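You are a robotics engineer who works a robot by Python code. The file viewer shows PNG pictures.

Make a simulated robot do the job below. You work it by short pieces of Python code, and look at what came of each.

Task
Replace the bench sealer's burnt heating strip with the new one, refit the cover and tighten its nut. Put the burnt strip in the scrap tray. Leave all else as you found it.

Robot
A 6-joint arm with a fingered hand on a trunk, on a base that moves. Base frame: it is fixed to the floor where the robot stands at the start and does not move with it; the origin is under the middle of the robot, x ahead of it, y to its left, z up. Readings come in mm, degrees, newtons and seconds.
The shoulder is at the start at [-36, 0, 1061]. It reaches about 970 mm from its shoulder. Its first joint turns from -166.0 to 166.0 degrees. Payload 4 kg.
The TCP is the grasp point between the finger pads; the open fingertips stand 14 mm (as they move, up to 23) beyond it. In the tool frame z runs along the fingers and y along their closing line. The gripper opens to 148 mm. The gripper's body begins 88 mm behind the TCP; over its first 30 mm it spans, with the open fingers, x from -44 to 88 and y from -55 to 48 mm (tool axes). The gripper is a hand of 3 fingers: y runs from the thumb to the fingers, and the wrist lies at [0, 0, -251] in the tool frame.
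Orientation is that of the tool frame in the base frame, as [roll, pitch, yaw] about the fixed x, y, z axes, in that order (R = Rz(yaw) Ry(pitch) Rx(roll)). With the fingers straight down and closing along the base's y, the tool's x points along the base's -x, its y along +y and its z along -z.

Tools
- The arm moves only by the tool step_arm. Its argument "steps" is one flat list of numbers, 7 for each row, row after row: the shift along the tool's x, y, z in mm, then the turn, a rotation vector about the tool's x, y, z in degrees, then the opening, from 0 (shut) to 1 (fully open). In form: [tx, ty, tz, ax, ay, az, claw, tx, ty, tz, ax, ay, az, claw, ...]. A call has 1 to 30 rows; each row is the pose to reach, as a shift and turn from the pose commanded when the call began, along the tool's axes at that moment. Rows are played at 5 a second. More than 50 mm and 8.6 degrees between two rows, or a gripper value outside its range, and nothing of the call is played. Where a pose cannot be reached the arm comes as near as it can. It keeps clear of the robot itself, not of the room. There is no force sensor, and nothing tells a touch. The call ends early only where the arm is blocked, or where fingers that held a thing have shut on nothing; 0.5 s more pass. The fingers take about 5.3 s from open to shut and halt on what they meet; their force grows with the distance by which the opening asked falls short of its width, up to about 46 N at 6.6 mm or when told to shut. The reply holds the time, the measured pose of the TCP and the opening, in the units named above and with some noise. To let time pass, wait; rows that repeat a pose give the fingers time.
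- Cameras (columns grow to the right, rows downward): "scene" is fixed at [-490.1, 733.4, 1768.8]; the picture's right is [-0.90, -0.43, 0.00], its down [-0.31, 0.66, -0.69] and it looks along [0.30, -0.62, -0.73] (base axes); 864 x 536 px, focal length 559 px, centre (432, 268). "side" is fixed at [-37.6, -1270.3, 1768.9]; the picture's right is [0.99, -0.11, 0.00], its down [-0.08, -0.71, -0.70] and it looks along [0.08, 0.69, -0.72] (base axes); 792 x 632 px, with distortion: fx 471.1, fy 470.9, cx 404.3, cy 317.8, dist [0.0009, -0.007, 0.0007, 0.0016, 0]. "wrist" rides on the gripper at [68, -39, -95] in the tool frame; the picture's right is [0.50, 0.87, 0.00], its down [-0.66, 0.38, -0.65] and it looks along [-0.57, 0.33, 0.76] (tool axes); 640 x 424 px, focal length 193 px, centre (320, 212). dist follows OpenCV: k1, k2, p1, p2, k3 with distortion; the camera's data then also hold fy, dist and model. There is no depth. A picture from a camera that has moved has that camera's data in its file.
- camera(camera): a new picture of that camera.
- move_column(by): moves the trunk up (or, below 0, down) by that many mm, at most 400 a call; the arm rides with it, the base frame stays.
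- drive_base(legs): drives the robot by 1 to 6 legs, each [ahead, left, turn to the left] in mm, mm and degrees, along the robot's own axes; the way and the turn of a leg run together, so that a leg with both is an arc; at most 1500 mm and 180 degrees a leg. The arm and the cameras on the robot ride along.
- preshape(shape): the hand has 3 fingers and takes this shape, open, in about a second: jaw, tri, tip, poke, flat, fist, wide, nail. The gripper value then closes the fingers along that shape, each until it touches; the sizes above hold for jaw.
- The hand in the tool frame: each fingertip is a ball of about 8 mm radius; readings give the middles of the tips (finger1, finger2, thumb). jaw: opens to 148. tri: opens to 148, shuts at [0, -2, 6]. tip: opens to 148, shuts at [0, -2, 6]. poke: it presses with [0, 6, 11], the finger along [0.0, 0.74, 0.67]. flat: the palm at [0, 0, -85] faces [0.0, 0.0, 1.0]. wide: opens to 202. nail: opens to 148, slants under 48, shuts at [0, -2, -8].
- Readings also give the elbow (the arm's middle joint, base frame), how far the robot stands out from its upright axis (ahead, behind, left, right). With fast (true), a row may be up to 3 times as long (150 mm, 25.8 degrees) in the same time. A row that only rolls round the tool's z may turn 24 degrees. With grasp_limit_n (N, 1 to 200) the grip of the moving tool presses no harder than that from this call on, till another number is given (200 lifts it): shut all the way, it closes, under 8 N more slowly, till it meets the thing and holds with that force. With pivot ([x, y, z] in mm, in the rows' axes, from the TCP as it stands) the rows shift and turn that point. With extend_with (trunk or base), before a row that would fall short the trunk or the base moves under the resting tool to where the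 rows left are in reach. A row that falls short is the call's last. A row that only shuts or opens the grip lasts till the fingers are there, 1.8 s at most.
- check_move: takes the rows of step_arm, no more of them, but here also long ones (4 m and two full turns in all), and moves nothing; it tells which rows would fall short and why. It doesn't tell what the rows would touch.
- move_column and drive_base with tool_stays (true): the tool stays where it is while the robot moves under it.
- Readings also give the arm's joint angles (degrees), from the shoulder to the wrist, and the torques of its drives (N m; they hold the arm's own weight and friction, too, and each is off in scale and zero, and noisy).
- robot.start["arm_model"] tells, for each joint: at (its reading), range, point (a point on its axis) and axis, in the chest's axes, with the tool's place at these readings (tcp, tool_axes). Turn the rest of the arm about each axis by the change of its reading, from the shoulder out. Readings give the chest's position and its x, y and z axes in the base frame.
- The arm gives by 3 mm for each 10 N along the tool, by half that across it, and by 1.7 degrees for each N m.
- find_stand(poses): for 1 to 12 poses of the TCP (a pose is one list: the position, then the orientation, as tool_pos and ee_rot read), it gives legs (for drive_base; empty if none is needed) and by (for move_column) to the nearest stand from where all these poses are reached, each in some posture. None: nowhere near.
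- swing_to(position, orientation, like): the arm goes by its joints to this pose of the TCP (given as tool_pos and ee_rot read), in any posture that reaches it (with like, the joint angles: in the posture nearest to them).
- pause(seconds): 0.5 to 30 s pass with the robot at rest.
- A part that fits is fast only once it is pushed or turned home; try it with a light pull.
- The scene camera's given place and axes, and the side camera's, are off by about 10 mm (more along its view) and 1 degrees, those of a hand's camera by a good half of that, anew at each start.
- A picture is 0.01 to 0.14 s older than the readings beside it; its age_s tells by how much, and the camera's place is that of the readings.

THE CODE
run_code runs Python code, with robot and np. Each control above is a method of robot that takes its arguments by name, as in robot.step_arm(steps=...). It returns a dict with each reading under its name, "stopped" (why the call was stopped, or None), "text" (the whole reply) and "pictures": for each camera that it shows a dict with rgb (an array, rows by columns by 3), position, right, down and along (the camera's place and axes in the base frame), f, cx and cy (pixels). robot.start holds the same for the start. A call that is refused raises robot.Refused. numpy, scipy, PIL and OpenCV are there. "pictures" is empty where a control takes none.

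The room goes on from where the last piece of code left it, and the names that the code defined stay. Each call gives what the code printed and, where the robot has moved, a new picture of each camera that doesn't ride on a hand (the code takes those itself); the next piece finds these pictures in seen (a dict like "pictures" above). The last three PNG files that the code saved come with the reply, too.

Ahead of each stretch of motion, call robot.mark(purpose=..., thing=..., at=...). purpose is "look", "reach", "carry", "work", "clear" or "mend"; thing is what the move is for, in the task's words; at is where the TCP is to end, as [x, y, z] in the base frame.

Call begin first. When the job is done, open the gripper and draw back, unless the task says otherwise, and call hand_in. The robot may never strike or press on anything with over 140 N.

Request:
begin()

```text
The code runs in /workdir/runs/start0.
clock: 0.0
tool_pos: [302.1, -295.9, 1022.3]
ee_rot: [180.0, 0.0, -180.0]
grip_width: 147.8
shape: jaw
fingertips: [[70.3, 41.1, 6.3], [-71.2, 40.6, 5.5], [0.5, -82.3, 5.1]]
joint angles: [45.1, 7.2, 0.0, 105.5, 8.1, 60.4, -138.7]
joint torques: [1.18, -13.84, -0.29, -7.62, -0.16, 0.06, 0.12]
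elbow: [85.7, -61.4, 1412.8]
trunk travel left (down, up): [-213.0, 104.0]
robot x, y, heading: [0.5, 0.3, 0.1]
stands out: [384.0, 306.0, 360.0, 387.0]
chest position: [-65.8, 0.9, 1066.2]
chest axes: [[0.9848, 0.0, -0.1739], [0.0, 1.0, 0.0], [0.1739, 0.0, 0.9848]]
at 0 s; pictures: scene, side
```

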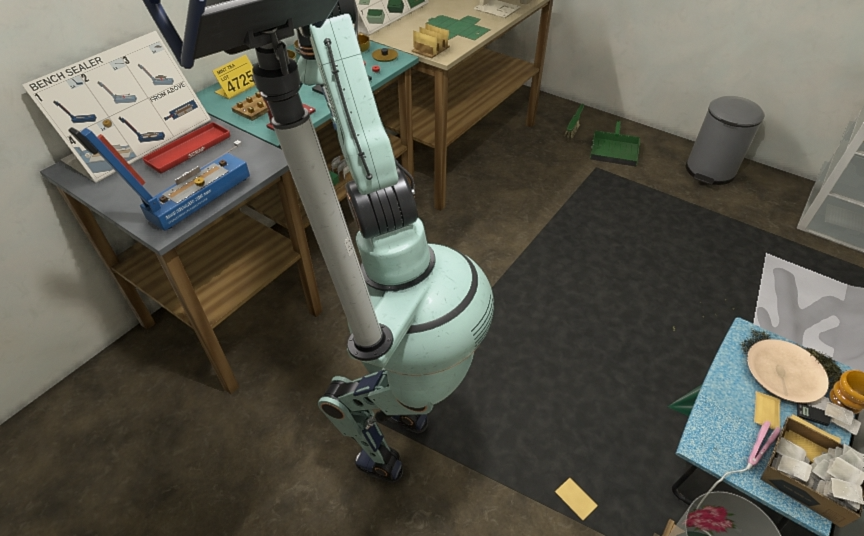

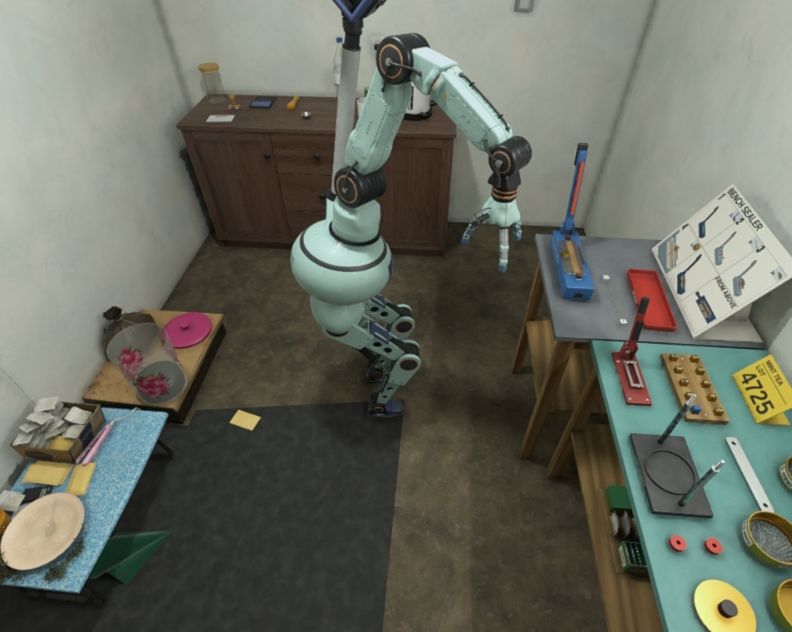

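```python
import cv2, json
from PIL import Image
print(robot.start.keys())
print(robot.start['arm_model'])
print(robot.start['text'])
P={}
for c in ['scene','side','wrist']:
    r=robot.camera(camera=c); P[c]=r['pictures'][c]
    print({k:v for k,v in P[c].items() if k!='rgb'})
def crop(p,box,s,name):
    im=Image.fromarray(p['rgb'] if isinstance(p,dict) else p).crop(box)
    im=im.resize((int(im.width*s),int(im.height*s)),Image.BICUBIC); im.save(name)
crop(P['scene'],(10,20,290,250),4,'a.png')
crop(P['side'],(520,130,792,360),4,'b.png')
crop(P['wrist'],(0,0,640,424),2,'c.png')
```

```text
dict_keys(['stopped', 'text', 'clock', 'tool_pos', 'ee_rot', 'grip_width', 'shape', 'fingertips', 'joint angles', 'joint torques', 'elbow', 'trunk travel left (down, up)', 'robot x, y, heading', 'stands out', 'chest position', 'chest axes', 'pictures', 'arm_model'])
{'at': [45.05, 7.23, 0.0, 105.54, 8.15, 60.37, -138.66], 'range': [[-164.0, 164.0], [-84.0, 118.0], [0.0, 0.0], [2.0, 147.0], [-164.0, 164.0], [-115.0, 115.0], [-172.0, 172.0]], 'point': [[30.0, 0.0, -167.5], [30.0, 0.0, 0.0], [40.0, -10.0, 111.4], [89.9, -60.0, 366.6], [172.4, -142.6, 358.9], [325.4, -296.0, 267.9], [337.6, -296.0, 199.0]], 'axis': [[0.0, 0.0, -1.0], [0.7078, 0.7064, 0.0], [0.0, 0.0, 0.0], [0.7078, 0.7064, 0.0], [0.6514, -0.6526, -0.387], [0.7394, 0.6605, 0.1306], [0.174, 0.0001, -0.9848]], 'slides': [False, False, False, False, False, False, False], 'tcp': [369.0, -296.0, 21.1], 'tool_axes': [[-0.9848, 0.0001, -0.174], [0.0001, 1.0, 0.0001], [0.174, 0.0001, -0.9848]]}
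clock: 0.0
tool_pos: [302.1, -295.9, 1022.3]
ee_rot: [180.0, 0.0, -180.0]
grip_width: 147.8
shape: jaw
fingertips: [[70.3, 41.1, 6.3], [-71.2, 40.6, 5.5], [0.5, -82.3, 5.1]]
joint angles: [45.1, 7.2, 0.0, 105.5, 8.1, 60.4, -138.7]
joint torques: [1.18, -13.84, -0.29, -7.62, -0.16, 0.06, 0.12]
elbow: [85.7, -61.4, 1412.8]
trunk travel left (down, up): [-213.0, 104.0]
robot x, y, heading: [0.5, 0.3, 0.1]
stands out: [384.0, 306.0, 360.0, 387.0]
chest position: [-65.8, 0.9, 1066.2]
chest axes: [[0.9848, 0.0, -0.1739], [0.0, 1.0, 0.0], [0.1739, 0.0, 0.9848]]
{'position': array([-490.1,  733.4, 1768.8]), 'right': array([-0.9018, -0.4322,  0.    ]), 'down': array([-0.3141,  0.6554, -0.6869]), 'along': array([ 0.2969, -0.6194, -0.7268]), 'f': 558.7, 'cx': 432.0, 'cy': 268.0, 'age_s': 0.069}
{'position': array([  -37.6, -1270.3,  1768.9]), 'right': array([ 0.9941, -0.1081,  0.    ]), 'down': array([-0.0774, -0.7118, -0.6981]), 'along': array([ 0.0755,  0.694 , -0.716 ]), 'f': 471.1, 'cx': 404.3, 'cy': 317.8, 'fy': 470.9, 'dist': array([ 0.0009, -0.007 ,  0.0007,  0.0016,  0.    ]), 'model': 'radial', 'age_s': 0.092}
{'position': array([ 235. , -334.9, 1118.2]), 'right': array([-0.4999,  0.8661,  0.    ]), 'down': array([0.6553, 0.3781, 0.654 ]), 'along': array([ 0.5664,  0.3269, -0.7565]), 'f': 193.1, 'cx': 320.0, 'cy': 212.0, 'age_s': 0.053}
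at 0 s; pictures: a.png, b.png, c.png
```

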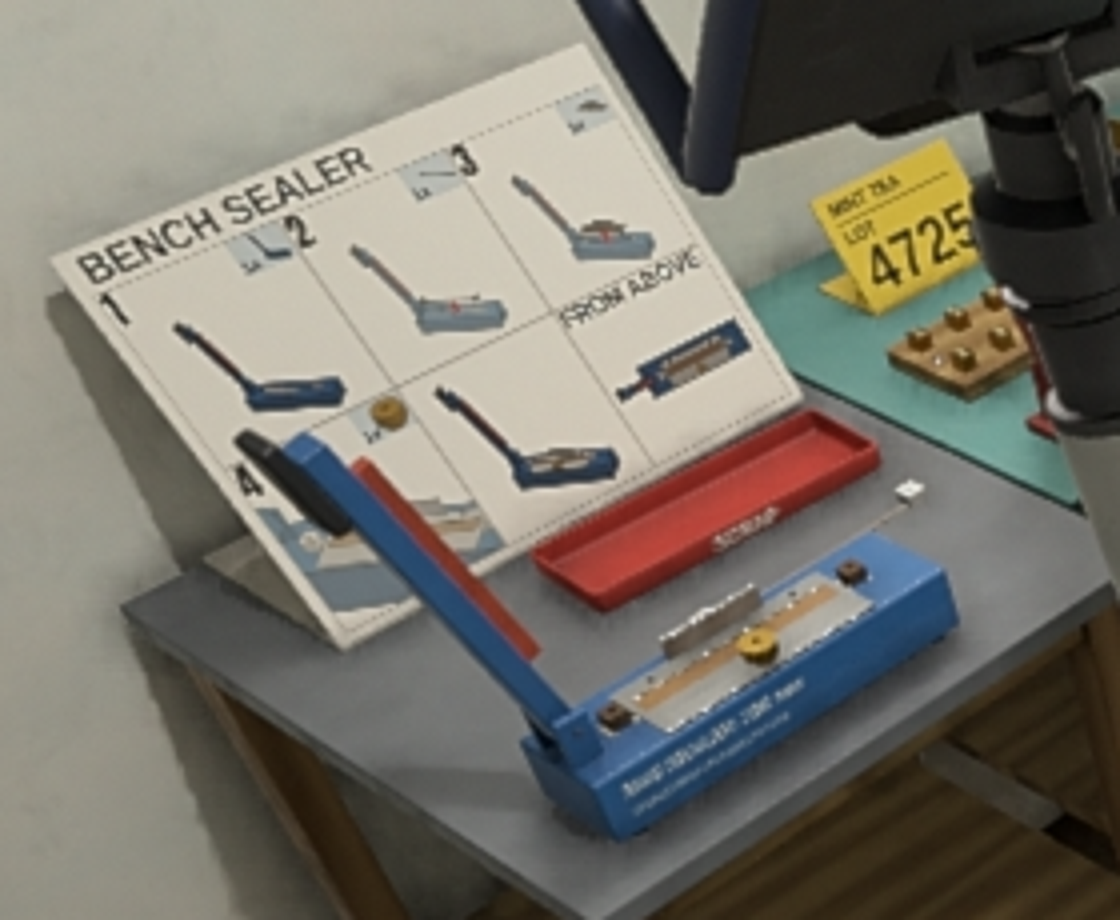

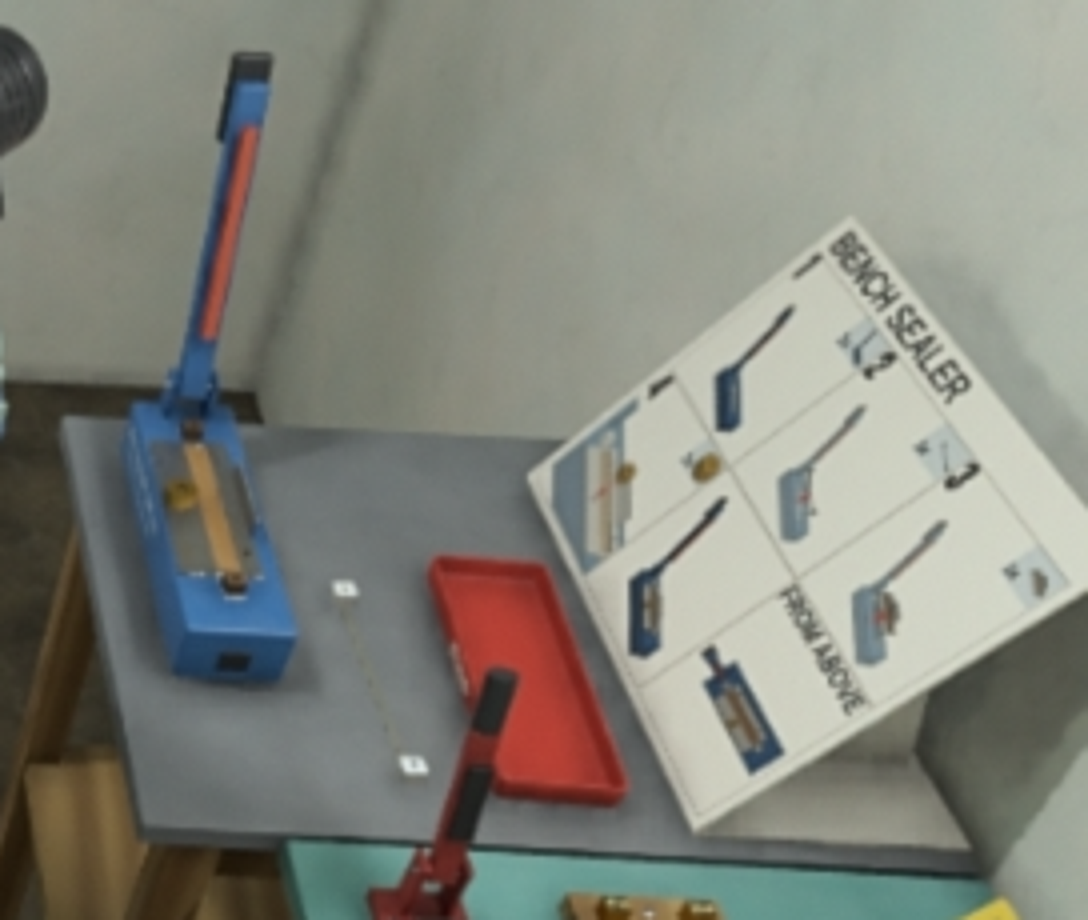

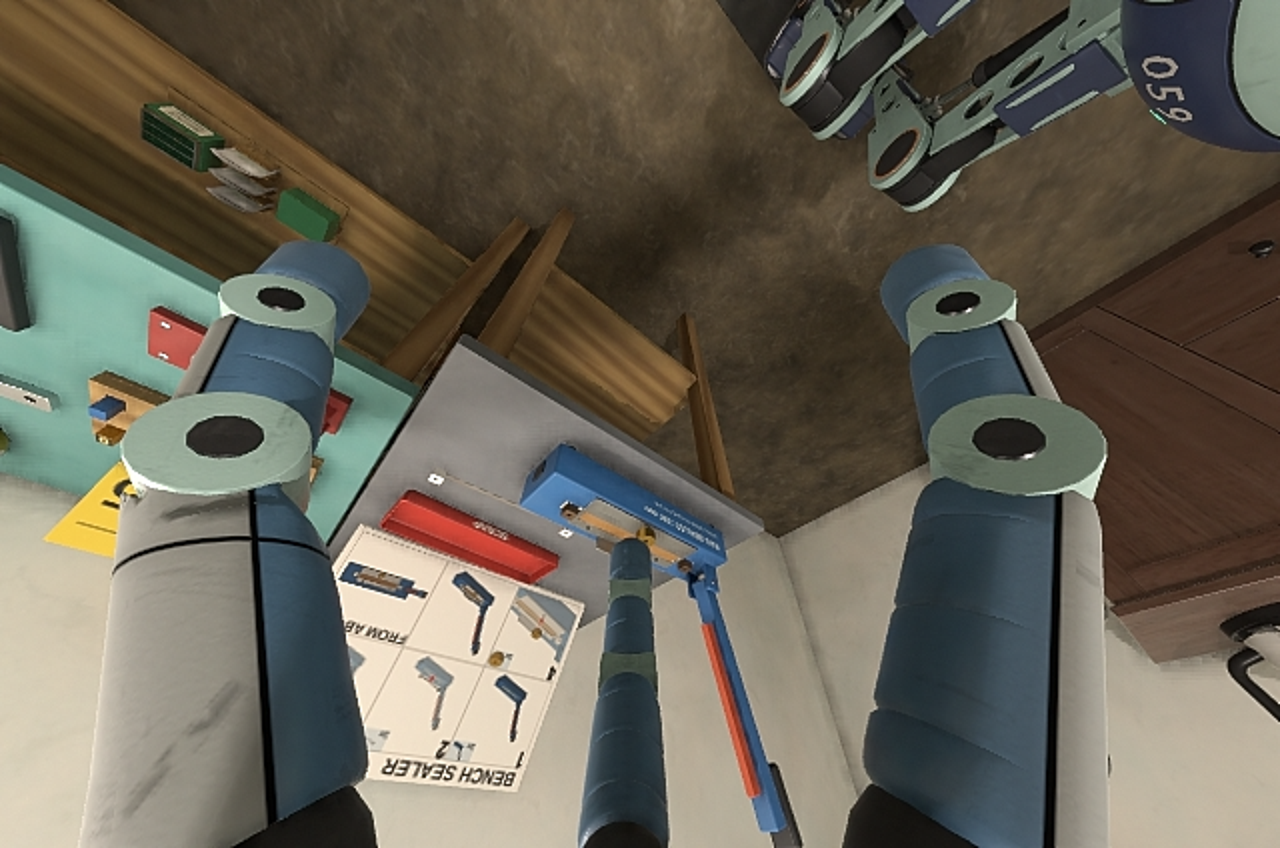

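```python
from scipy.spatial.transform import Rotation as Rot
def avg(c,n=8):
    ps=[robot.camera(camera=c)['pictures'][c] for _ in range(n)]
    p=dict(ps[-1]); p['rgb']=np.mean([q['rgb'].astype(float) for q in ps],0).round().astype(np.uint8)
    for k in ['position','right','down','along']:
        p[k]=np.mean([q[k] for q in ps],0)
    return p
def ray(p,uv):
    u,v=uv
    if 'dist' in p:
        K=np.array([[p['f'],0,p['cx']],[0,p['fy'],p['cy']],[0,0,1]])
        x,y=cv2.undistortPoints(np.array([[[u,v]]],float),K,np.array(p['dist']))[0,0]
    else:
        x,y=(u-p['cx'])/p['f'],(v-p['cy'])/p['f']
    d=x*p['right']+y*p['down']+p['along']
    return np.array(p['position'],float),d/np.linalg.norm(d)
def proj(p,X):
    d=np.array(X,float)-p['position']
    x,y,z=d@p['right'],d@p['down'],d@p['along']
    return np.stack([p['cx']+p['f']*x/z,p['cy']+p.get('fy',p['f'])*y/z],-1)
def onz(p,uv,z):
    o,d=ray(p,uv); return o+d*(z-o[2])/d[2]
def tri(obs):
    A=np.zeros((3,3));b=np.zeros(3)
    for p,uv in obs:
        o,d=ray(p,uv);M=np.eye(3)-np.outer(d,d);A+=M;b+=M@o
    X=np.linalg.solve(A,b)
    return X,[np.round(proj(p,X)-uv,1) for p,uv in obs]
from PIL import ImageDraw
def crop(p,box,s,name,grid=None):
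    im=Image.fromarray(p['rgb'] if isinstance(p,dict) else p).crop(box)
    im=im.resize((int(im.width*s),int(im.height*s)),Image.LANCZOS)
    if grid:
        d=ImageDraw.Draw(im)
        for u in range(-(-box[0]//grid)*grid,box[2],grid):
            x=(u-box[0])*s; d.line([(x,0),(x,8)],fill='yellow'); d.text((x+2,8),str(u),fill='yellow')
        for v in range(-(-box[1]//grid)*grid,box[3],grid):
            y=(v-box[1])*s; d.line([(0,y),(8,y)],fill='yellow'); d.text((10,y),str(v),fill='yellow')
    im.save(name)
P0={c:avg(c,12) for c in ['scene','side','wrist']}
crop(P0['scene'],(130,115,260,240),9,'a.png',10)
crop(P0['side'],(535,215,685,345),8,'b.png',10)
crop(P0['wrist'],(180,160,390,330),6,'c.png',10)
```

```text
at 0 s; pictures: a.png, b.png, c.png
```

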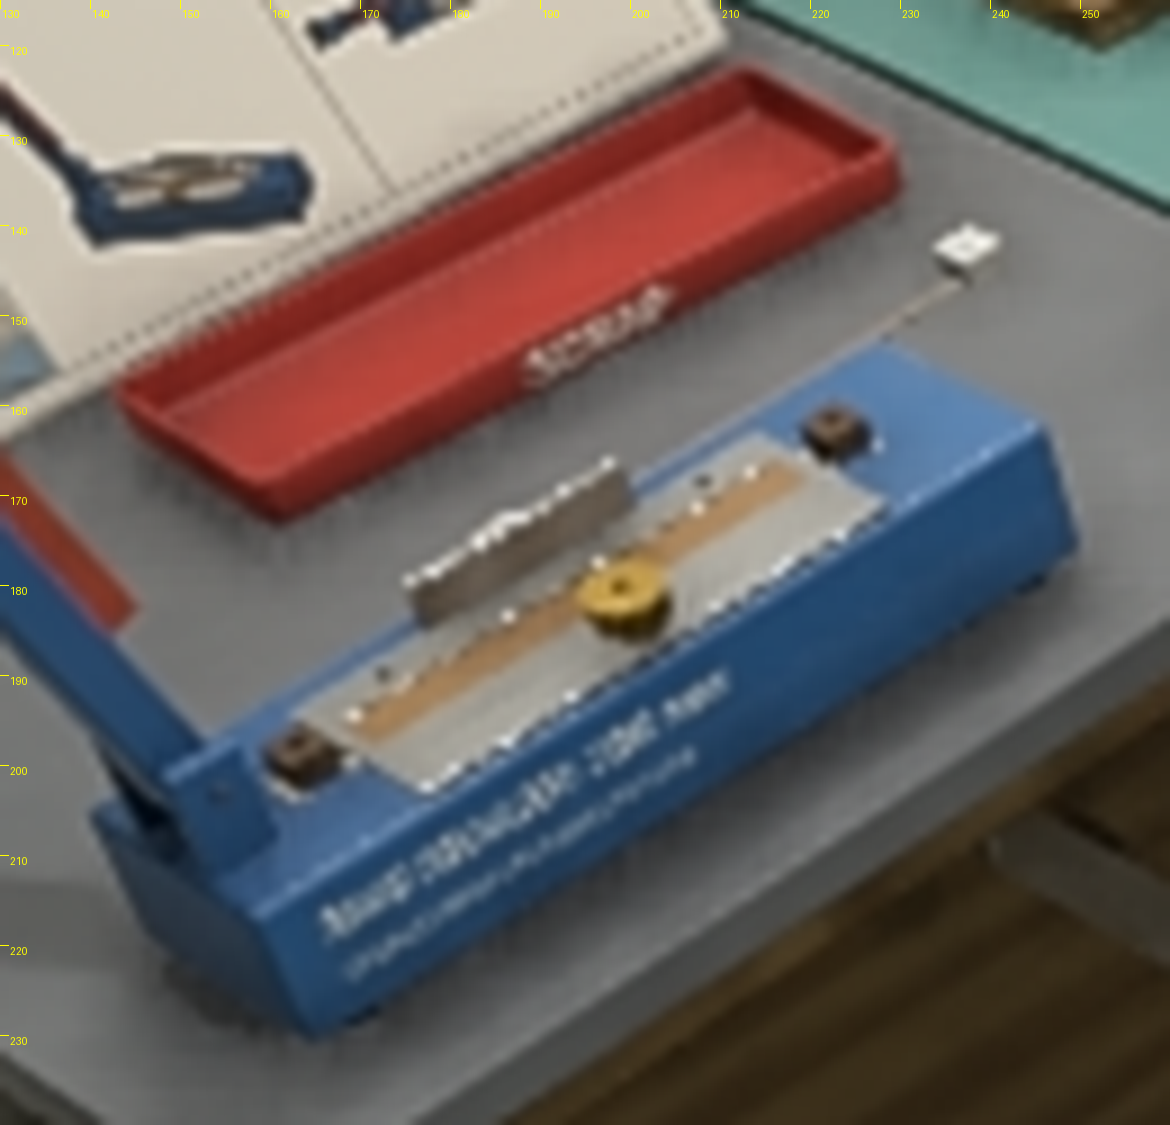

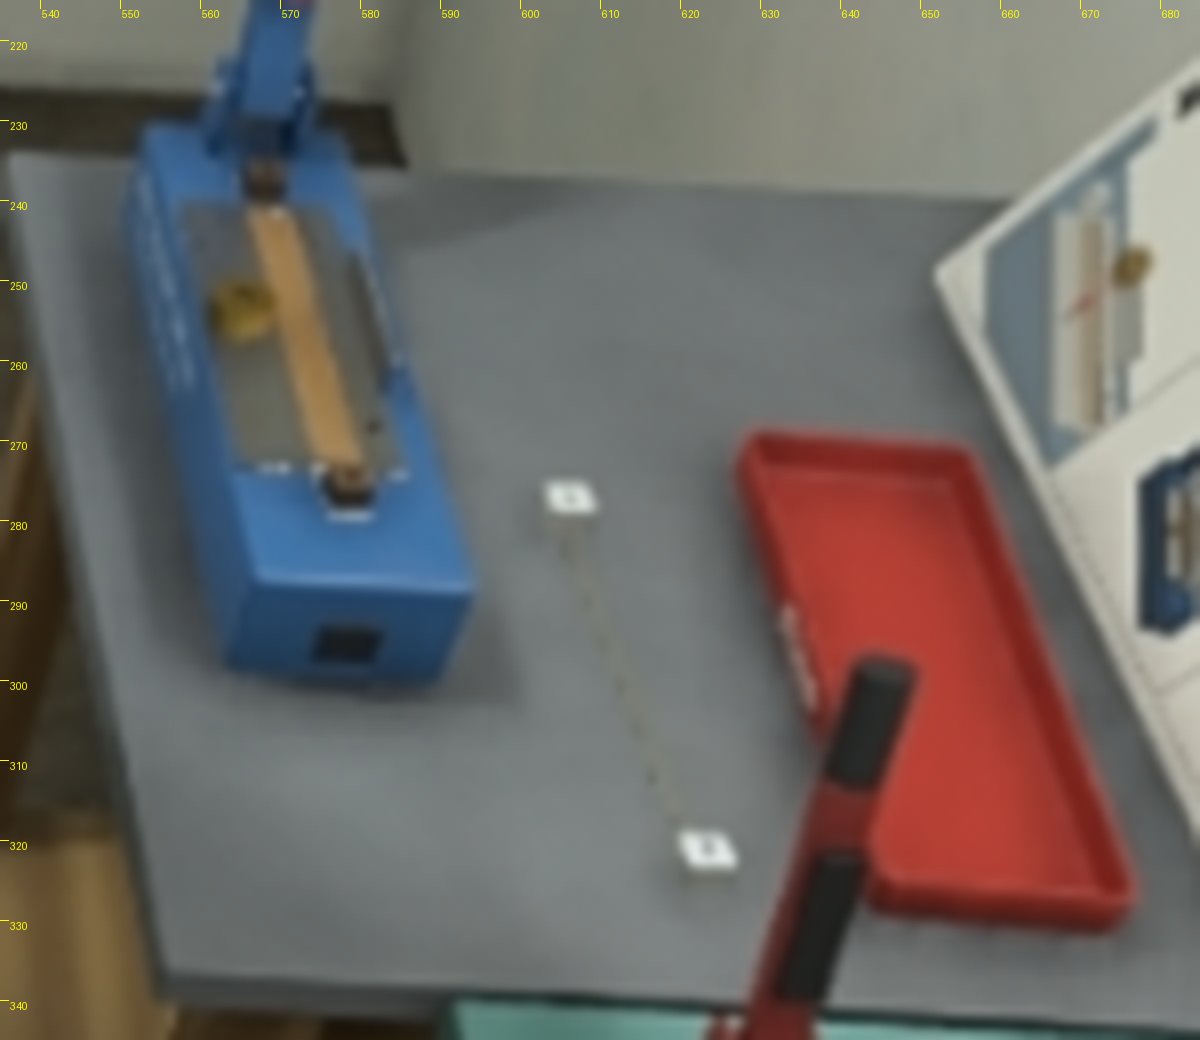

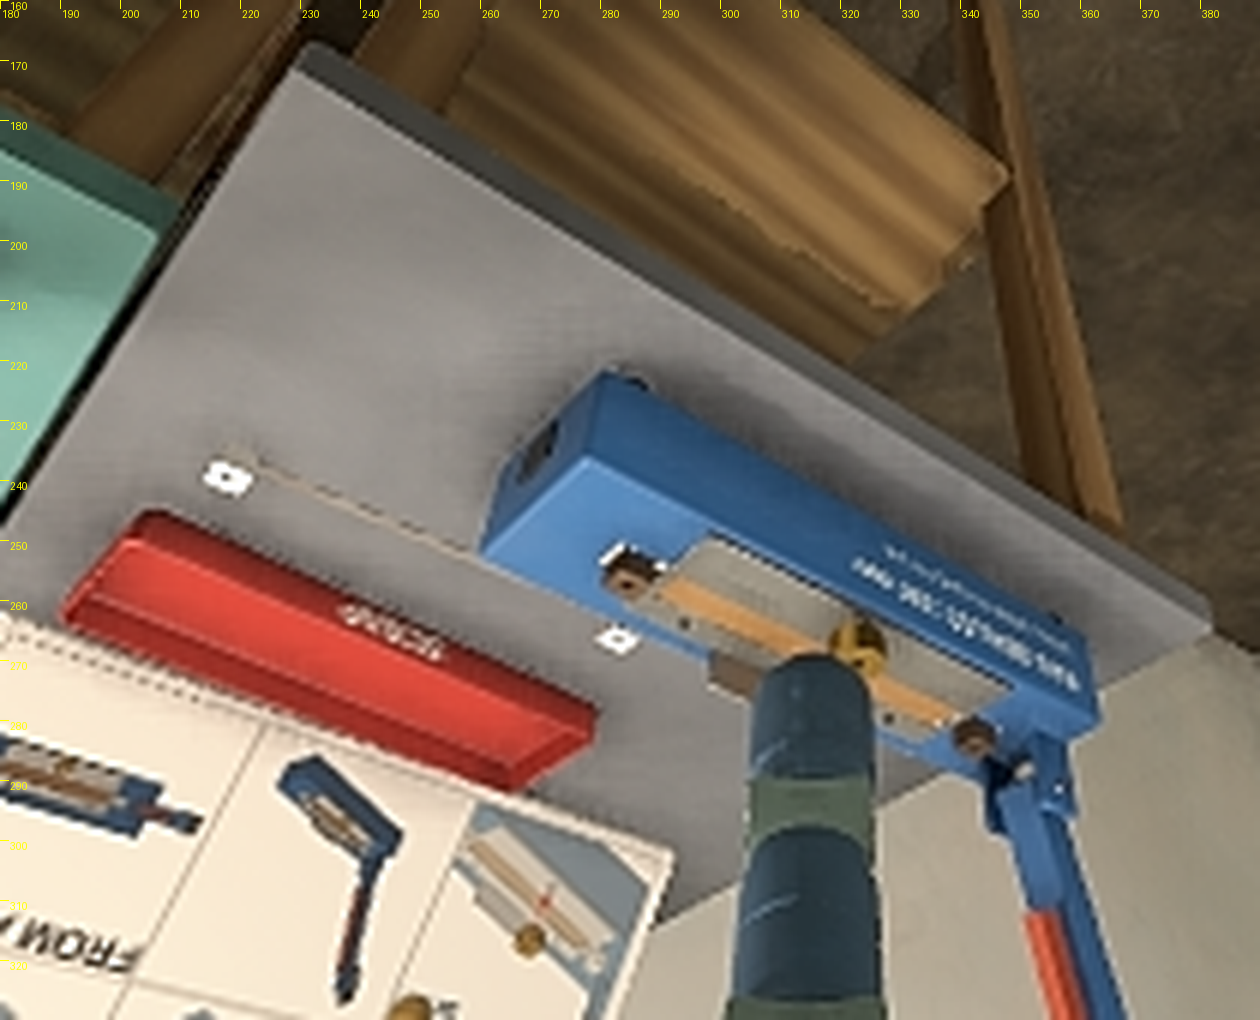

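```python
S=lambda x,y:(P0['scene'],(130+x/9,115+y/9))
D=lambda x,y:(P0['side'],(535+x/8,215+y/8))
W=lambda x,y:(P0['wrist'],(180+x/6,160+y/6))
pts={'newA':[S(967,243),D(707,849),W(227,478)],
'newB':[D(570,497),W(618,638)],
'oldA':[S(833,420),D(348,480),W(628,578)],
'oldB':[S(297,745),D(263,172),W(973,738)],
'nut':[S(621,586),D(246,298),W(860,652)],
'bodyTop_near_-y':[S(1043,425),D(255,578),W(588,458)],
'bodyTop_far_-y':[S(885,340),D(473,587),W(481,552)],
'bodyTop_near_+y':[S(260,913),D(146,127),W(1098,720)],
'bodyBot_near_-y':[S(1078,545),D(226,668),W(607,372)],
'table_near_-y':[D(165,972),W(297,70)],
'table_near_+y':[D(8,153),W(1212,630)],
'tray_near_-y':[S(893,140),D(875,882),W(130,535)],
'tray_far_-y':[S(745,63),D(1133,892),W(62,612)],
'tray_far_+y':[S(115,385),D(970,447),W(515,792)],
'tray_near_+y':[S(265,490),D(748,432),W(597,733)],
'tab_-y':[S(617,460),D(397,362),W(708,683)],
'tab_+y':[S(405,582),D(358,250)],
'cov_near_-y':[S(886,503),D(234,467),W(711,537)],
'cov_near_+y':[S(425,789),D(180,205),W(1010,686)],
'hole_-y':[S(704,482),D(374,427),W(684,623)],
'hole_+y':[S(384,675),W(888,719)],
}
for k,o in pts.items():
    X,e=tri(o);print(k,X.round(1),e)
```

```text
newA [ 724.4 -370.2  755.2] [array([ 0.6, -2.2]), array([ 1.8, -0.7]), array([ 3.8, -2.7])]
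newB [ 746.2 -175.7  765.3] [array([ 0.5, -1.9]), array([-0.3, -2.2])]
oldA [ 631.3 -207.4  809.7] [array([-0. , -1.1]), array([ 1.5, -1.5]), array([ 1.4, -3.3])]
oldB [666.3  -7.7 811. ] [array([-0.4, -1. ]), array([ 0.7, -1.6]), array([ 0.2, -3. ])]
nut [ 622.5 -101.2  818.3] [array([-0.4, -0.6]), array([ 0.4, -1.5]), array([-0.1, -2.7])]
bodyTop_near_-y [ 583. -247.  797.] [array([-0.1, -1. ]), array([ 1.6, -1.2]), array([ 1.7, -3.2])]
bodyTop_far_-y [ 661.8 -263.6  798. ] [array([-0.3, -1.7]), array([ 1.1, -0.8]), array([ 2.1, -3. ])]
bodyTop_near_+y [634.6  46.6 800. ] [array([-0.8, -1.1]), array([ 0.4, -2. ]), array([-0.4, -3.4])]
bodyBot_near_-y [ 583.3 -246.9  748. ] [array([-0.1, -0.8]), array([ 1.4, -0.9]), array([ 1.5, -2.6])]
table_near_-y [ 504.6 -400.7  747.9] [array([ 1.1, -0.9]), array([ 0.5, -2.1])]
table_near_+y [598.1 101.2 752.2] [array([ 0.2, -2.4]), array([-1.4, -2.5])]
tray_near_-y [ 774.4 -399.4  765.3] [array([ 1.5, -1.8]), array([ 2.6, -1.4]), array([ 4.3, -2.8])]
tray_far_-y [ 860.2 -418.4  765.6] [array([ 1.1, -2.5]), array([ 1.4, -0.3]), array([ 4.5, -2. ])]
tray_far_+y [ 922.1 -164.8  764.9] [array([-0.8, -2. ]), array([ 0.3, -1.5]), array([ 1. , -3.1])]
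tray_near_+y [ 837.1 -144.9  762.3] [array([-0.9, -2.2]), array([ 0.5, -1.1]), array([ 1.3, -3.1])]
tab_-y [ 668.1 -151.3  821.3] [array([-0.6, -1.6]), array([ 1. , -1.6]), array([ 1.1, -3.9])]
tab_+y [681.  -74.7 814.3] [array([0.9, 0.7]), array([ 0.4, -0.6])]
cov_near_-y [ 595.1 -186.3  802.7] [array([-0.1, -1. ]), array([ 1.7, -1.7]), array([ 1.3, -3.8])]
cov_near_+y [627.7 -14.2 803. ] [array([-0.9, -1. ]), array([ 0.3, -2. ]), array([-0.5, -3.5])]
hole_-y [ 656.4 -170.4  803.6] [array([-0.6, -1.5]), array([ 1.1, -1.4]), array([ 1.2, -3.6])]
hole_+y [677.3 -48.7 808.7] [array([-1.9, -2.3]), array([ 0.9, -2.5])]
at 0 s; pictures: none, as the robot has not moved
```

```python
sc,sd=P0['scene'],P0['side']
print('lever top',tri([(sc,(72,130)),(sd,(583,145))]))
print('lever blue top',tri([(sc,(85,129)),(sd,(583,151)),(P0['wrist'],(385,415))]))
print('hinge',tri([S(220,792),W(1058,790),D(215,92)]))
print('knee L',tri([(sc,(331,407)),(sd,(404,312))]))
print('knee R',onz(sd,(421,358),400))
AM=robot.start['arm_model']
def fk(q,rd):
    T=np.eye(4)
    for i in range(7):
        a=np.array(AM['axis'][i]);
        if np.linalg.norm(a)<.5: continue
        p=np.array(AM['point'][i]);R=Rot.from_rotvec(a/np.linalg.norm(a)*np.radians(q[i]-AM['at'][i])).as_matrix()
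        M=np.eye(4);M[:3,:3]=R;M[:3,3]=p-R@p;T=T@M
    E=np.eye(4);E[:3,:3]=np.array(AM['tool_axes']).T;E[:3,3]=AM['tcp']
    C=np.eye(4);C[:3,:3]=np.array(rd['chest axes']).T;C[:3,3]=rd['chest position']
    return C@T@E
print(fk(robot.start['joint angles'],robot.start).round(2))
poses=[[622,-101,815,180,0,180],[622,-101,900,180,0,180],[830,-380,770,180,0,180],[830,-380,850,180,0,180],[848,-282,760,180,0,180],[810,-60,770,180,0,180],[600,-330,760,180,0,180],[724,-370,760,180,0,180],[666,-8,815,180,0,180]]
print(robot.find_stand(poses=poses))
crop(sc,(20,25,220,190),6,'a.png',10)
crop(sd,(645,175,792,345),7,'b.png',10)
im=P0['wrist']['rgb'][255:400,160:300][::-1,::-1]
crop(im,(0,0,140,145),8,'c.png')
```

```text
lever top (array([ 689.84846939,  111.1723589 , 1077.0792649 ]), [array([1.3, 1.2]), array([ 0.4, -0.9])])
lever blue top (array([ 680.73898378,   85.16811662, 1077.09332374]), [array([ 0.8, -2.7]), array([ 0.7, -3. ]), array([-0.3, -8.5])])
hinge (array([653.06729897,  30.48223352, 829.49249273]), [array([-1.2, -1.9]), array([-0.2, -4.6]), array([ 0.5, -2.3])])
knee L (array([113.32526275, 136.6820665 , 352.29057433]), [array([-0.3, -0.1]), array([-0.2,  0.1])])
knee R [ 146.15903371 -159.36173304  400.        ]
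[[-1.00000e+00 -0.00000e+00  0.00000e+00  3.01020e+02]
 [-0.00000e+00  1.00000e+00 -0.00000e+00 -2.95590e+02]
 [-0.00000e+00 -0.00000e+00 -1.00000e+00  1.02331e+03]
 [ 0.00000e+00  0.00000e+00  0.00000e+00  1.00000e+00]]
{'stopped': None, 'text': 'legs: [[300.0, -150.0, 0.0]]\nby: 100.0', 'legs': [[300.0, -150.0, 0.0]], 'by': 100.0, 'pictures': {}}
at 0 s; pictures: scene, side, a.png, b.png, c.png
```

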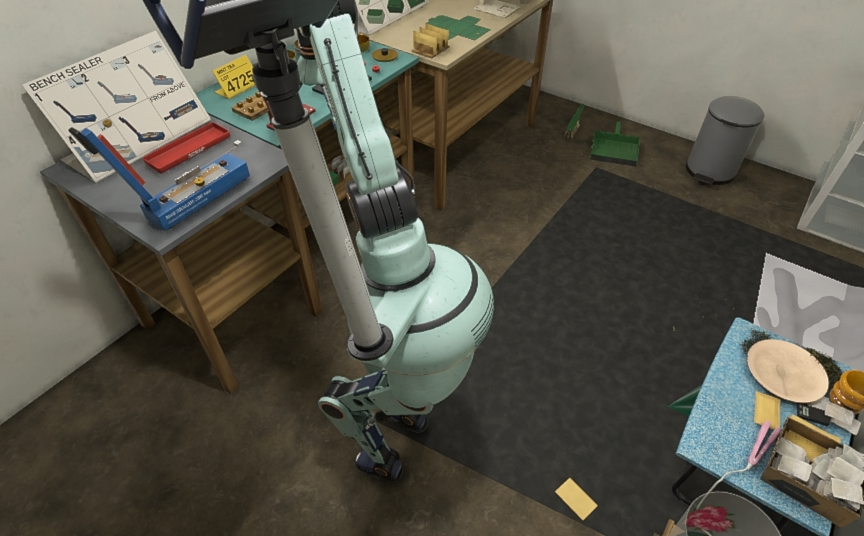

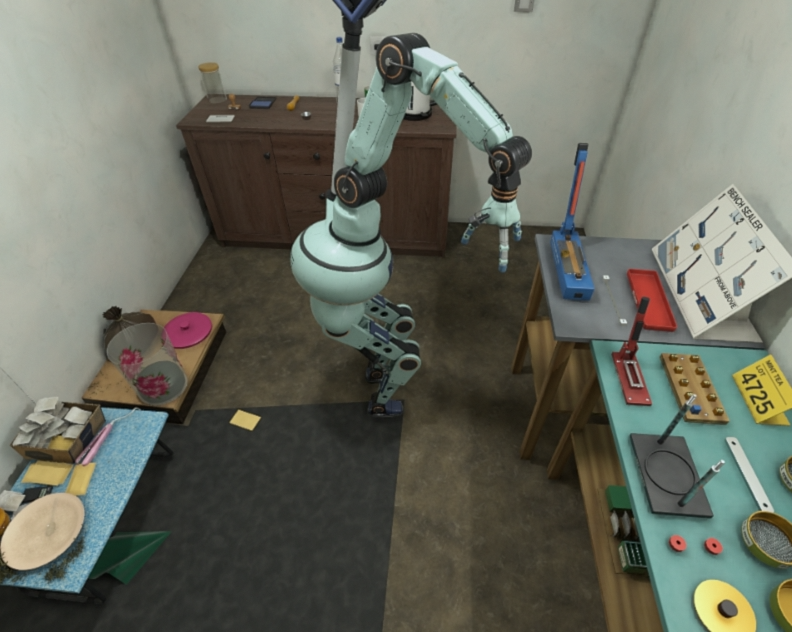

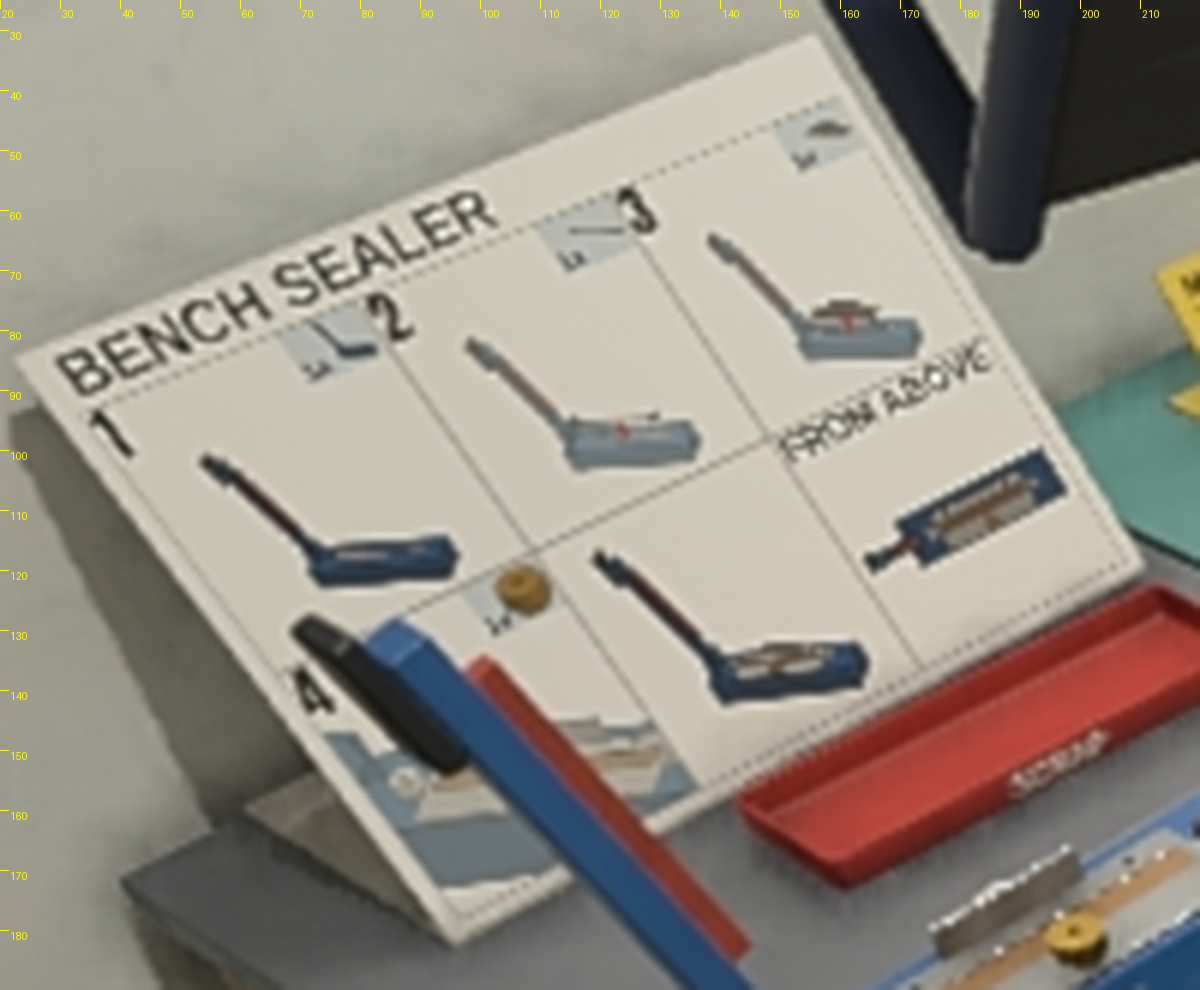

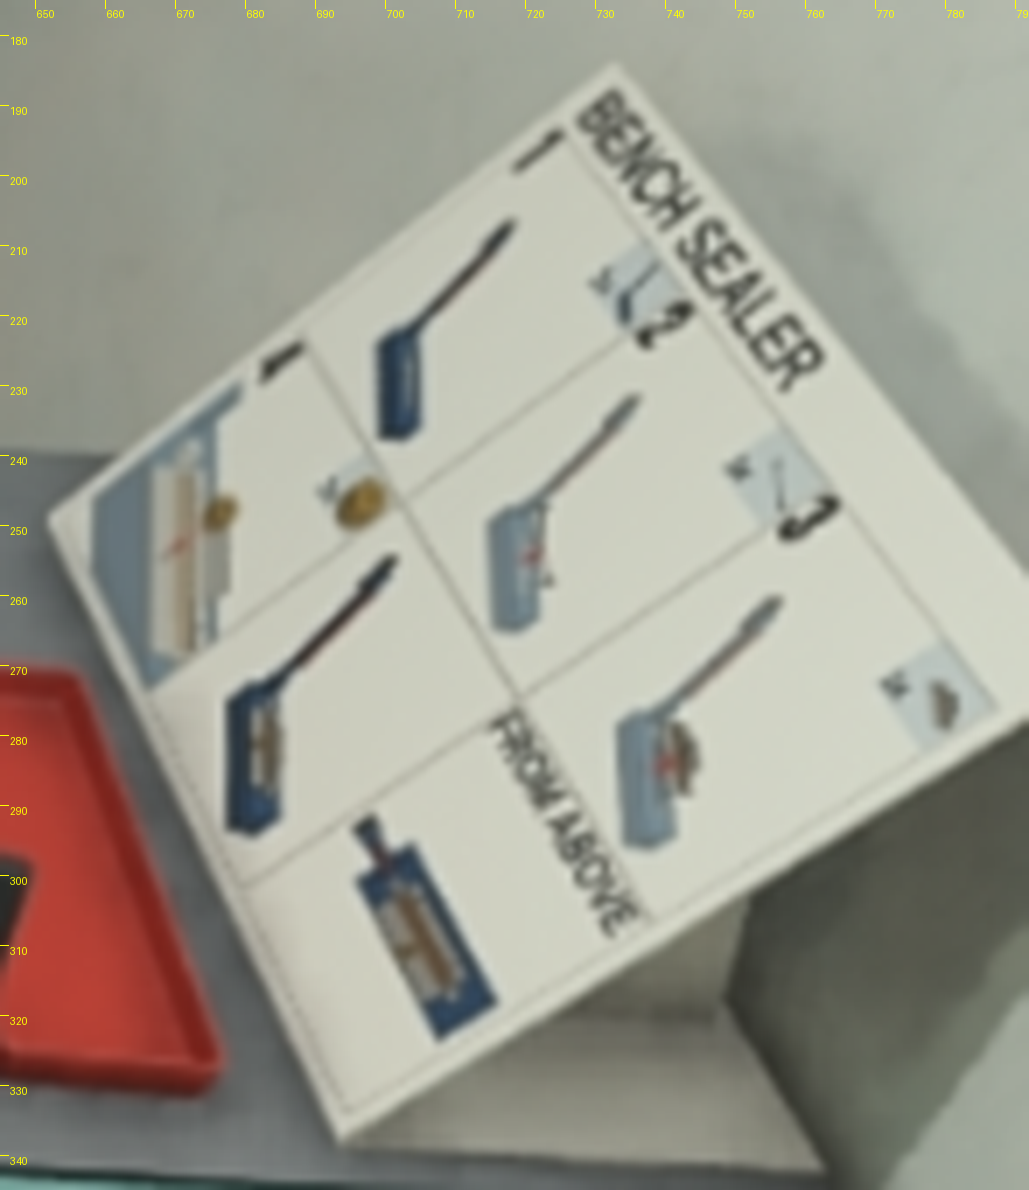

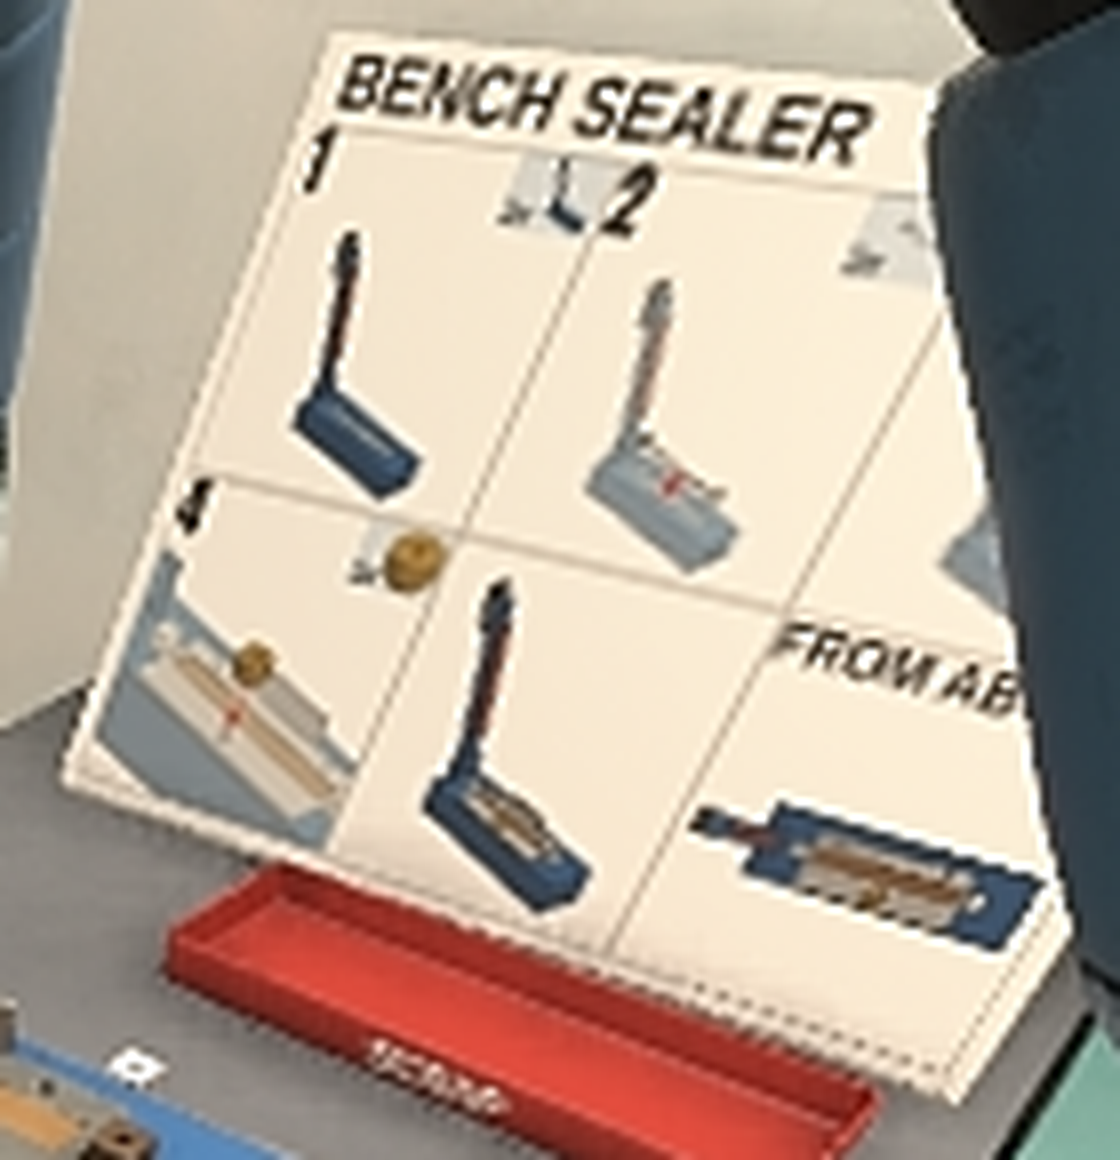

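```python
from scipy.optimize import least_squares
def Rd(yaw): return Rot.from_euler('xyz',[180,0,yaw],degrees=True).as_matrix()
def ik(pos,R,rd,q0):
    idx=[0,1,3,4,5,6]
    def f(x):
        q=np.zeros(7);q[idx]=x;T=fk(q,rd)
        return np.r_[T[:3,3]-pos,200*Rot.from_matrix(T[:3,:3]@R.T).as_rotvec()]
    s=least_squares(f,np.array(q0,float)[idx]);q=np.zeros(7);q[idx]=s.x
    return q.round(1),round(s.cost,2)
rd=dict(robot.start); rd['chest position']=np.array(rd['chest position'])+[250,-170,0]
for p,y in [([622,-101,815],-60),([622,-101,960],-60),([830,-380,770],80),([830,-380,870],80),([810,-60,770],80),([600,-330,760],80),([724,-370,760],80),([631,-207,812],-100),([666,-8,815],80)]:
    print(p,y,ik(np.array(p),Rd(y),rd,[0,20,0,110,0,40,100-y if y>-70 else -160]))
print(ik(np.array([372,69,960]),Rd(-60),robot.start,[0,20,0,110,0,40,160]))
rs=[robot.camera(camera='wrist') for _ in range(6)]
print(rs[0].keys()); print(rs[0]['text'])
for r in rs: print(r.get('tool_pos'),r.get('ee_rot'),r['pictures']['wrist']['position'],r['pictures']['wrist']['along'])
```

```text
[622, -101, 815] -60 (array([ -9.6,  21.7,   0. , 122.5,  -3.8,  26. , 162.9]), np.float64(0.0))
[622, -101, 960] -60 (array([-10.3,   4.8,   0. , 117.3,  -2.4,  48.1, 161.7]), np.float64(0.0))
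[830, -380, 770] 80 (array([ 19. ,  53.7,   0. ,  63.4,   4. ,  53.5, -11.1]), np.float64(0.0))
[830, -380, 870] 80 (array([ 19.5,  45.2,   0. ,  62.9,   3.7,  62.5, -10.9]), np.float64(0.0))
[810, -60, 770] 80 (array([-10.4,  46.6,   0. ,  78.1,  -2.5,  45.5,  22. ]), np.float64(0.0))
[600, -330, 760] 80 (array([ 22.5,  30.5,   0. , 121. ,  11.4,  19.6, -22.9]), np.float64(0.0))
[724, -370, 760] 80 (array([ 21.5,  41.5,   0. ,  93.1,   6.2,  36.2, -16.2]), np.float64(0.0))
[631, -207, 812] -100 (array([   5.3,   22.5,    0. ,  121.5,    2.1,   26.1, -177.1]), np.float64(0.0))
[666, -8, 815] 80 (array([-19.9,  28.3,   0. , 109.1,  -6.2,  33.4,  34.8]), np.float64(0.0))
(array([-10.3,   4.8,   0. , 117.3,  -2.4,  48.1, 161.7]), np.float64(0.0))
dict_keys(['stopped', 'text', 'taken', 'pictures'])
taken
None None [ 235.  -334.9 1118.2] [ 0.5664  0.3269 -0.7565]
None None [ 235.  -334.9 1118.2] [ 0.5664  0.3269 -0.7565]
None None [ 235.  -334.9 1118.2] [ 0.5664  0.3269 -0.7565]
None None [ 235.  -334.9 1118.2] [ 0.5664  0.3269 -0.7565]
None None [ 235.  -334.9 1118.2] [ 0.5664  0.3269 -0.7565]
None None [ 235.  -334.9 1118.2] [ 0.5664  0.3269 -0.7565]
at 0 s; pictures: none, as the robot has not moved
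```

```python
robot.mark(purpose='reach',thing='cover nut',at=[622,-101,815])
r=robot.swing_to(position=[372,69,950],orientation=[180,0,-60],like=[-10.3,4.8,0,117.3,-2.4,48.1,161.7])
print(r['text'])
if r['stopped'] is None:
    r=robot.drive_base(legs=[[250,-170,0]])
    print(r['text'])
W1=avg('wrist',6)
crop(W1,(0,0,640,424),2,'c.png',20)
```

```text
clock: 5.6
tool_pos: [372.0, 67.6, 949.7]
ee_rot: [180.0, -0.2, -60.0]
grip_width: 147.8
shape: jaw
fingertips: [[70.3, 41.1, 6.3], [-71.2, 40.6, 5.5], [0.5, -82.3, 5.1]]
joint angles: [-10.5, 5.7, 0.0, 118.0, -2.8, 46.4, 162.2]
joint torques: [-0.73, -13.9, -0.44, -7.02, -0.11, 0.12, 0.08]
elbow: [98.9, 14.3, 1410.7]
trunk travel left (down, up): [-213.0, 104.0]
robot x, y, heading: [0.5, 0.3, 0.1]
stands out: [468.0, 306.0, 359.0, 260.0]
chest position: [-65.8, 0.9, 1066.2]
chest axes: [[0.9848, 0.0, -0.1739], [0.0, 1.0, 0.0], [0.1739, 0.0, 0.9848]]
clock: 7.8
tool_pos: [621.9, -100.8, 951.9]
ee_rot: [180.0, -0.2, -60.1]
grip_width: 147.8
shape: jaw
fingertips: [[70.3, 41.1, 6.3], [-71.2, 40.6, 5.5], [0.5, -82.3, 5.1]]
joint angles: [-10.5, 5.7, 0.0, 118.0, -2.7, 46.4, 162.1]
joint torques: [-0.85, -13.76, -0.44, -6.48, -0.22, -0.08, 0.14]
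elbow: [354.4, -157.0, 1410.1]
trunk travel left (down, up): [-213.0, 104.0]
robot x, y, heading: [254.8, -168.4, -0.3]
stands out: [467.0, 306.0, 360.0, 260.0]
chest position: [184.7, -170.9, 1065.3]
chest axes: [[0.9849, -0.0035, -0.1734], [0.0034, 1.0, -0.0004], [0.1734, -0.0002, 0.9849]]
at 8 s; pictures: scene, side, c.png
```

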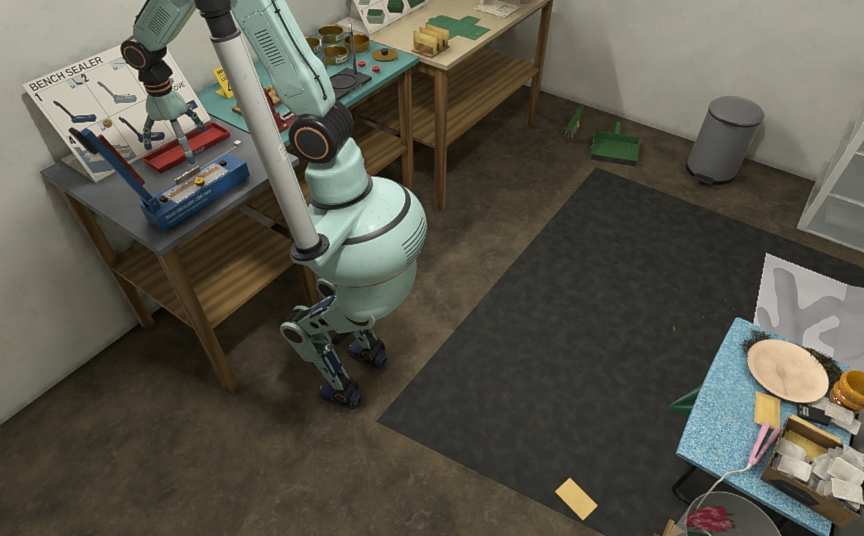

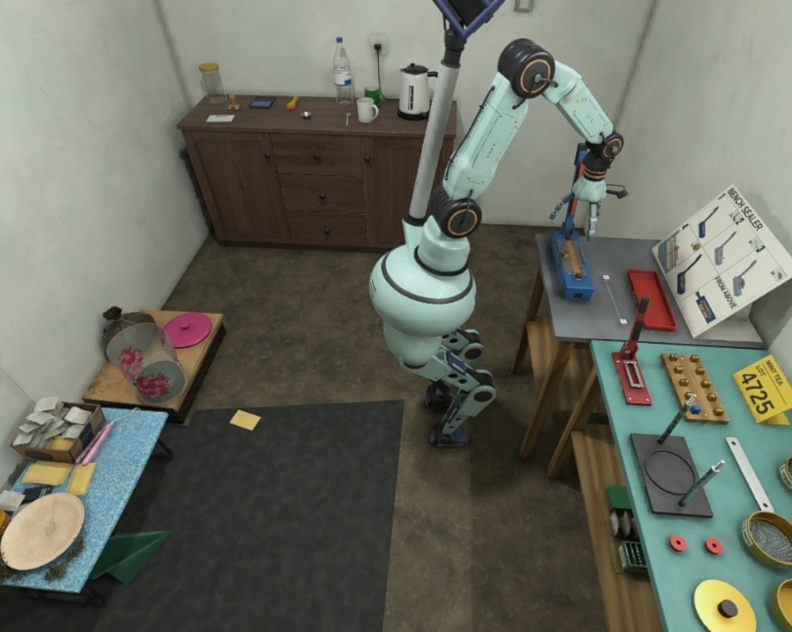

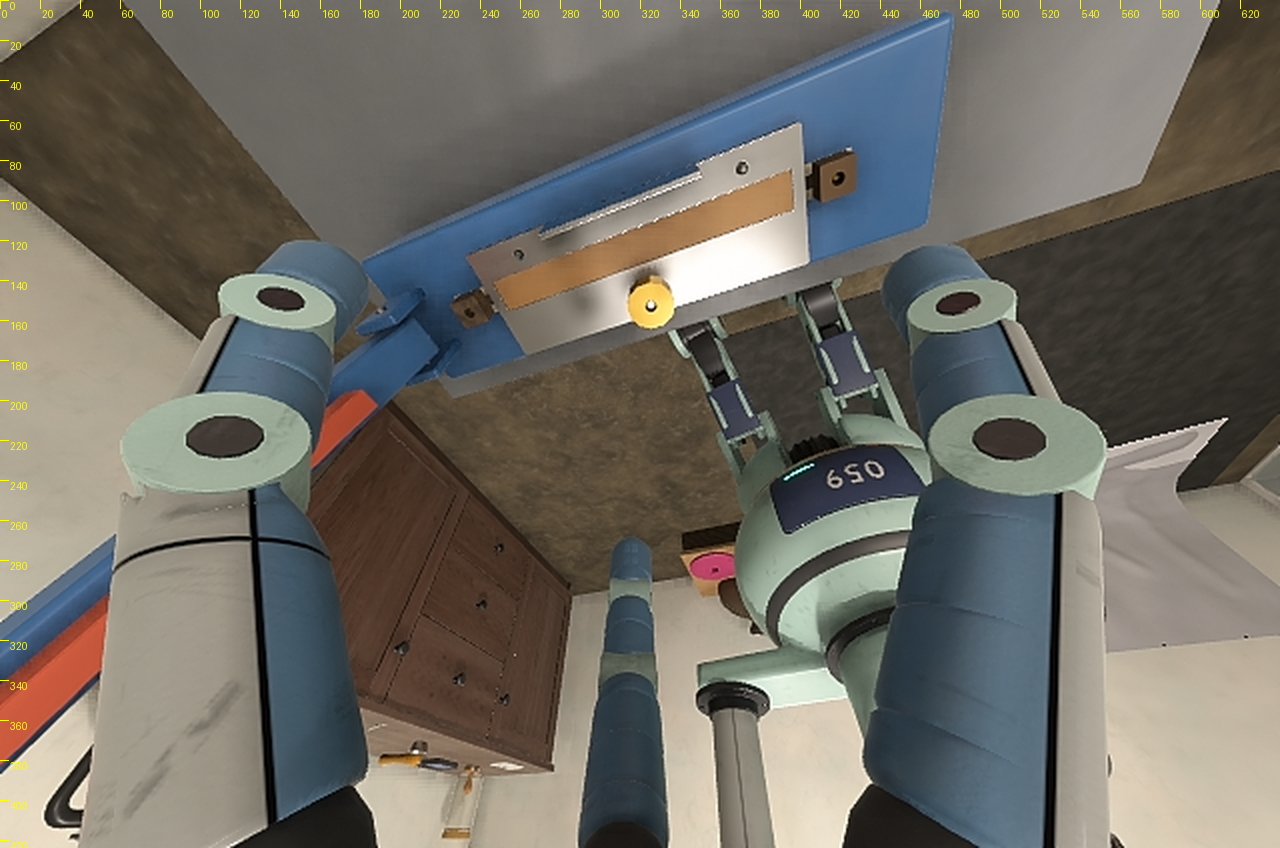

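```python
R1=r
crop(W1,(210,100,350,190),9,'a.png',10)
crop(W1,(310,50,450,170),9,'b.png',10)
print({k:v for k,v in W1.items() if k!='rgb'})
def toolT(r):
    return np.array(r['tool_pos'],float),Rot.from_euler('xyz',r['ee_rot'],degrees=True).as_matrix()
p,R=toolT(r)
print('cam in tool',R.T@(W1['position']-p),R.T@W1['right'],R.T@W1['down'],R.T@W1['along'])
for t in r['fingertips']: print(proj(W1,p+R@np.array(t)))
```

```text
{'position': array([ 690.9, -140.5, 1045.6]), 'right': array([-0.5013, -0.8652,  0.0012]), 'down': array([-0.6559,  0.381 ,  0.6517]), 'along': array([-0.5643,  0.326 , -0.7585]), 'f': 193.1, 'cx': 320.0, 'cy': 212.0, 'age_s': 0.041}
cam in tool [ 69.13810979 -40.02591241 -93.45923234] [5.00148305e-01 8.65866933e-01 5.45846714e-04] [-0.65496691  0.37867375 -0.65399025] [-0.5665492   0.32668283  0.75652698]
[455.0928235  144.75395841]
[319.65321445 273.68647254]
[182.6369436  143.18361114]
at 8 s; pictures: a.png, b.png
```

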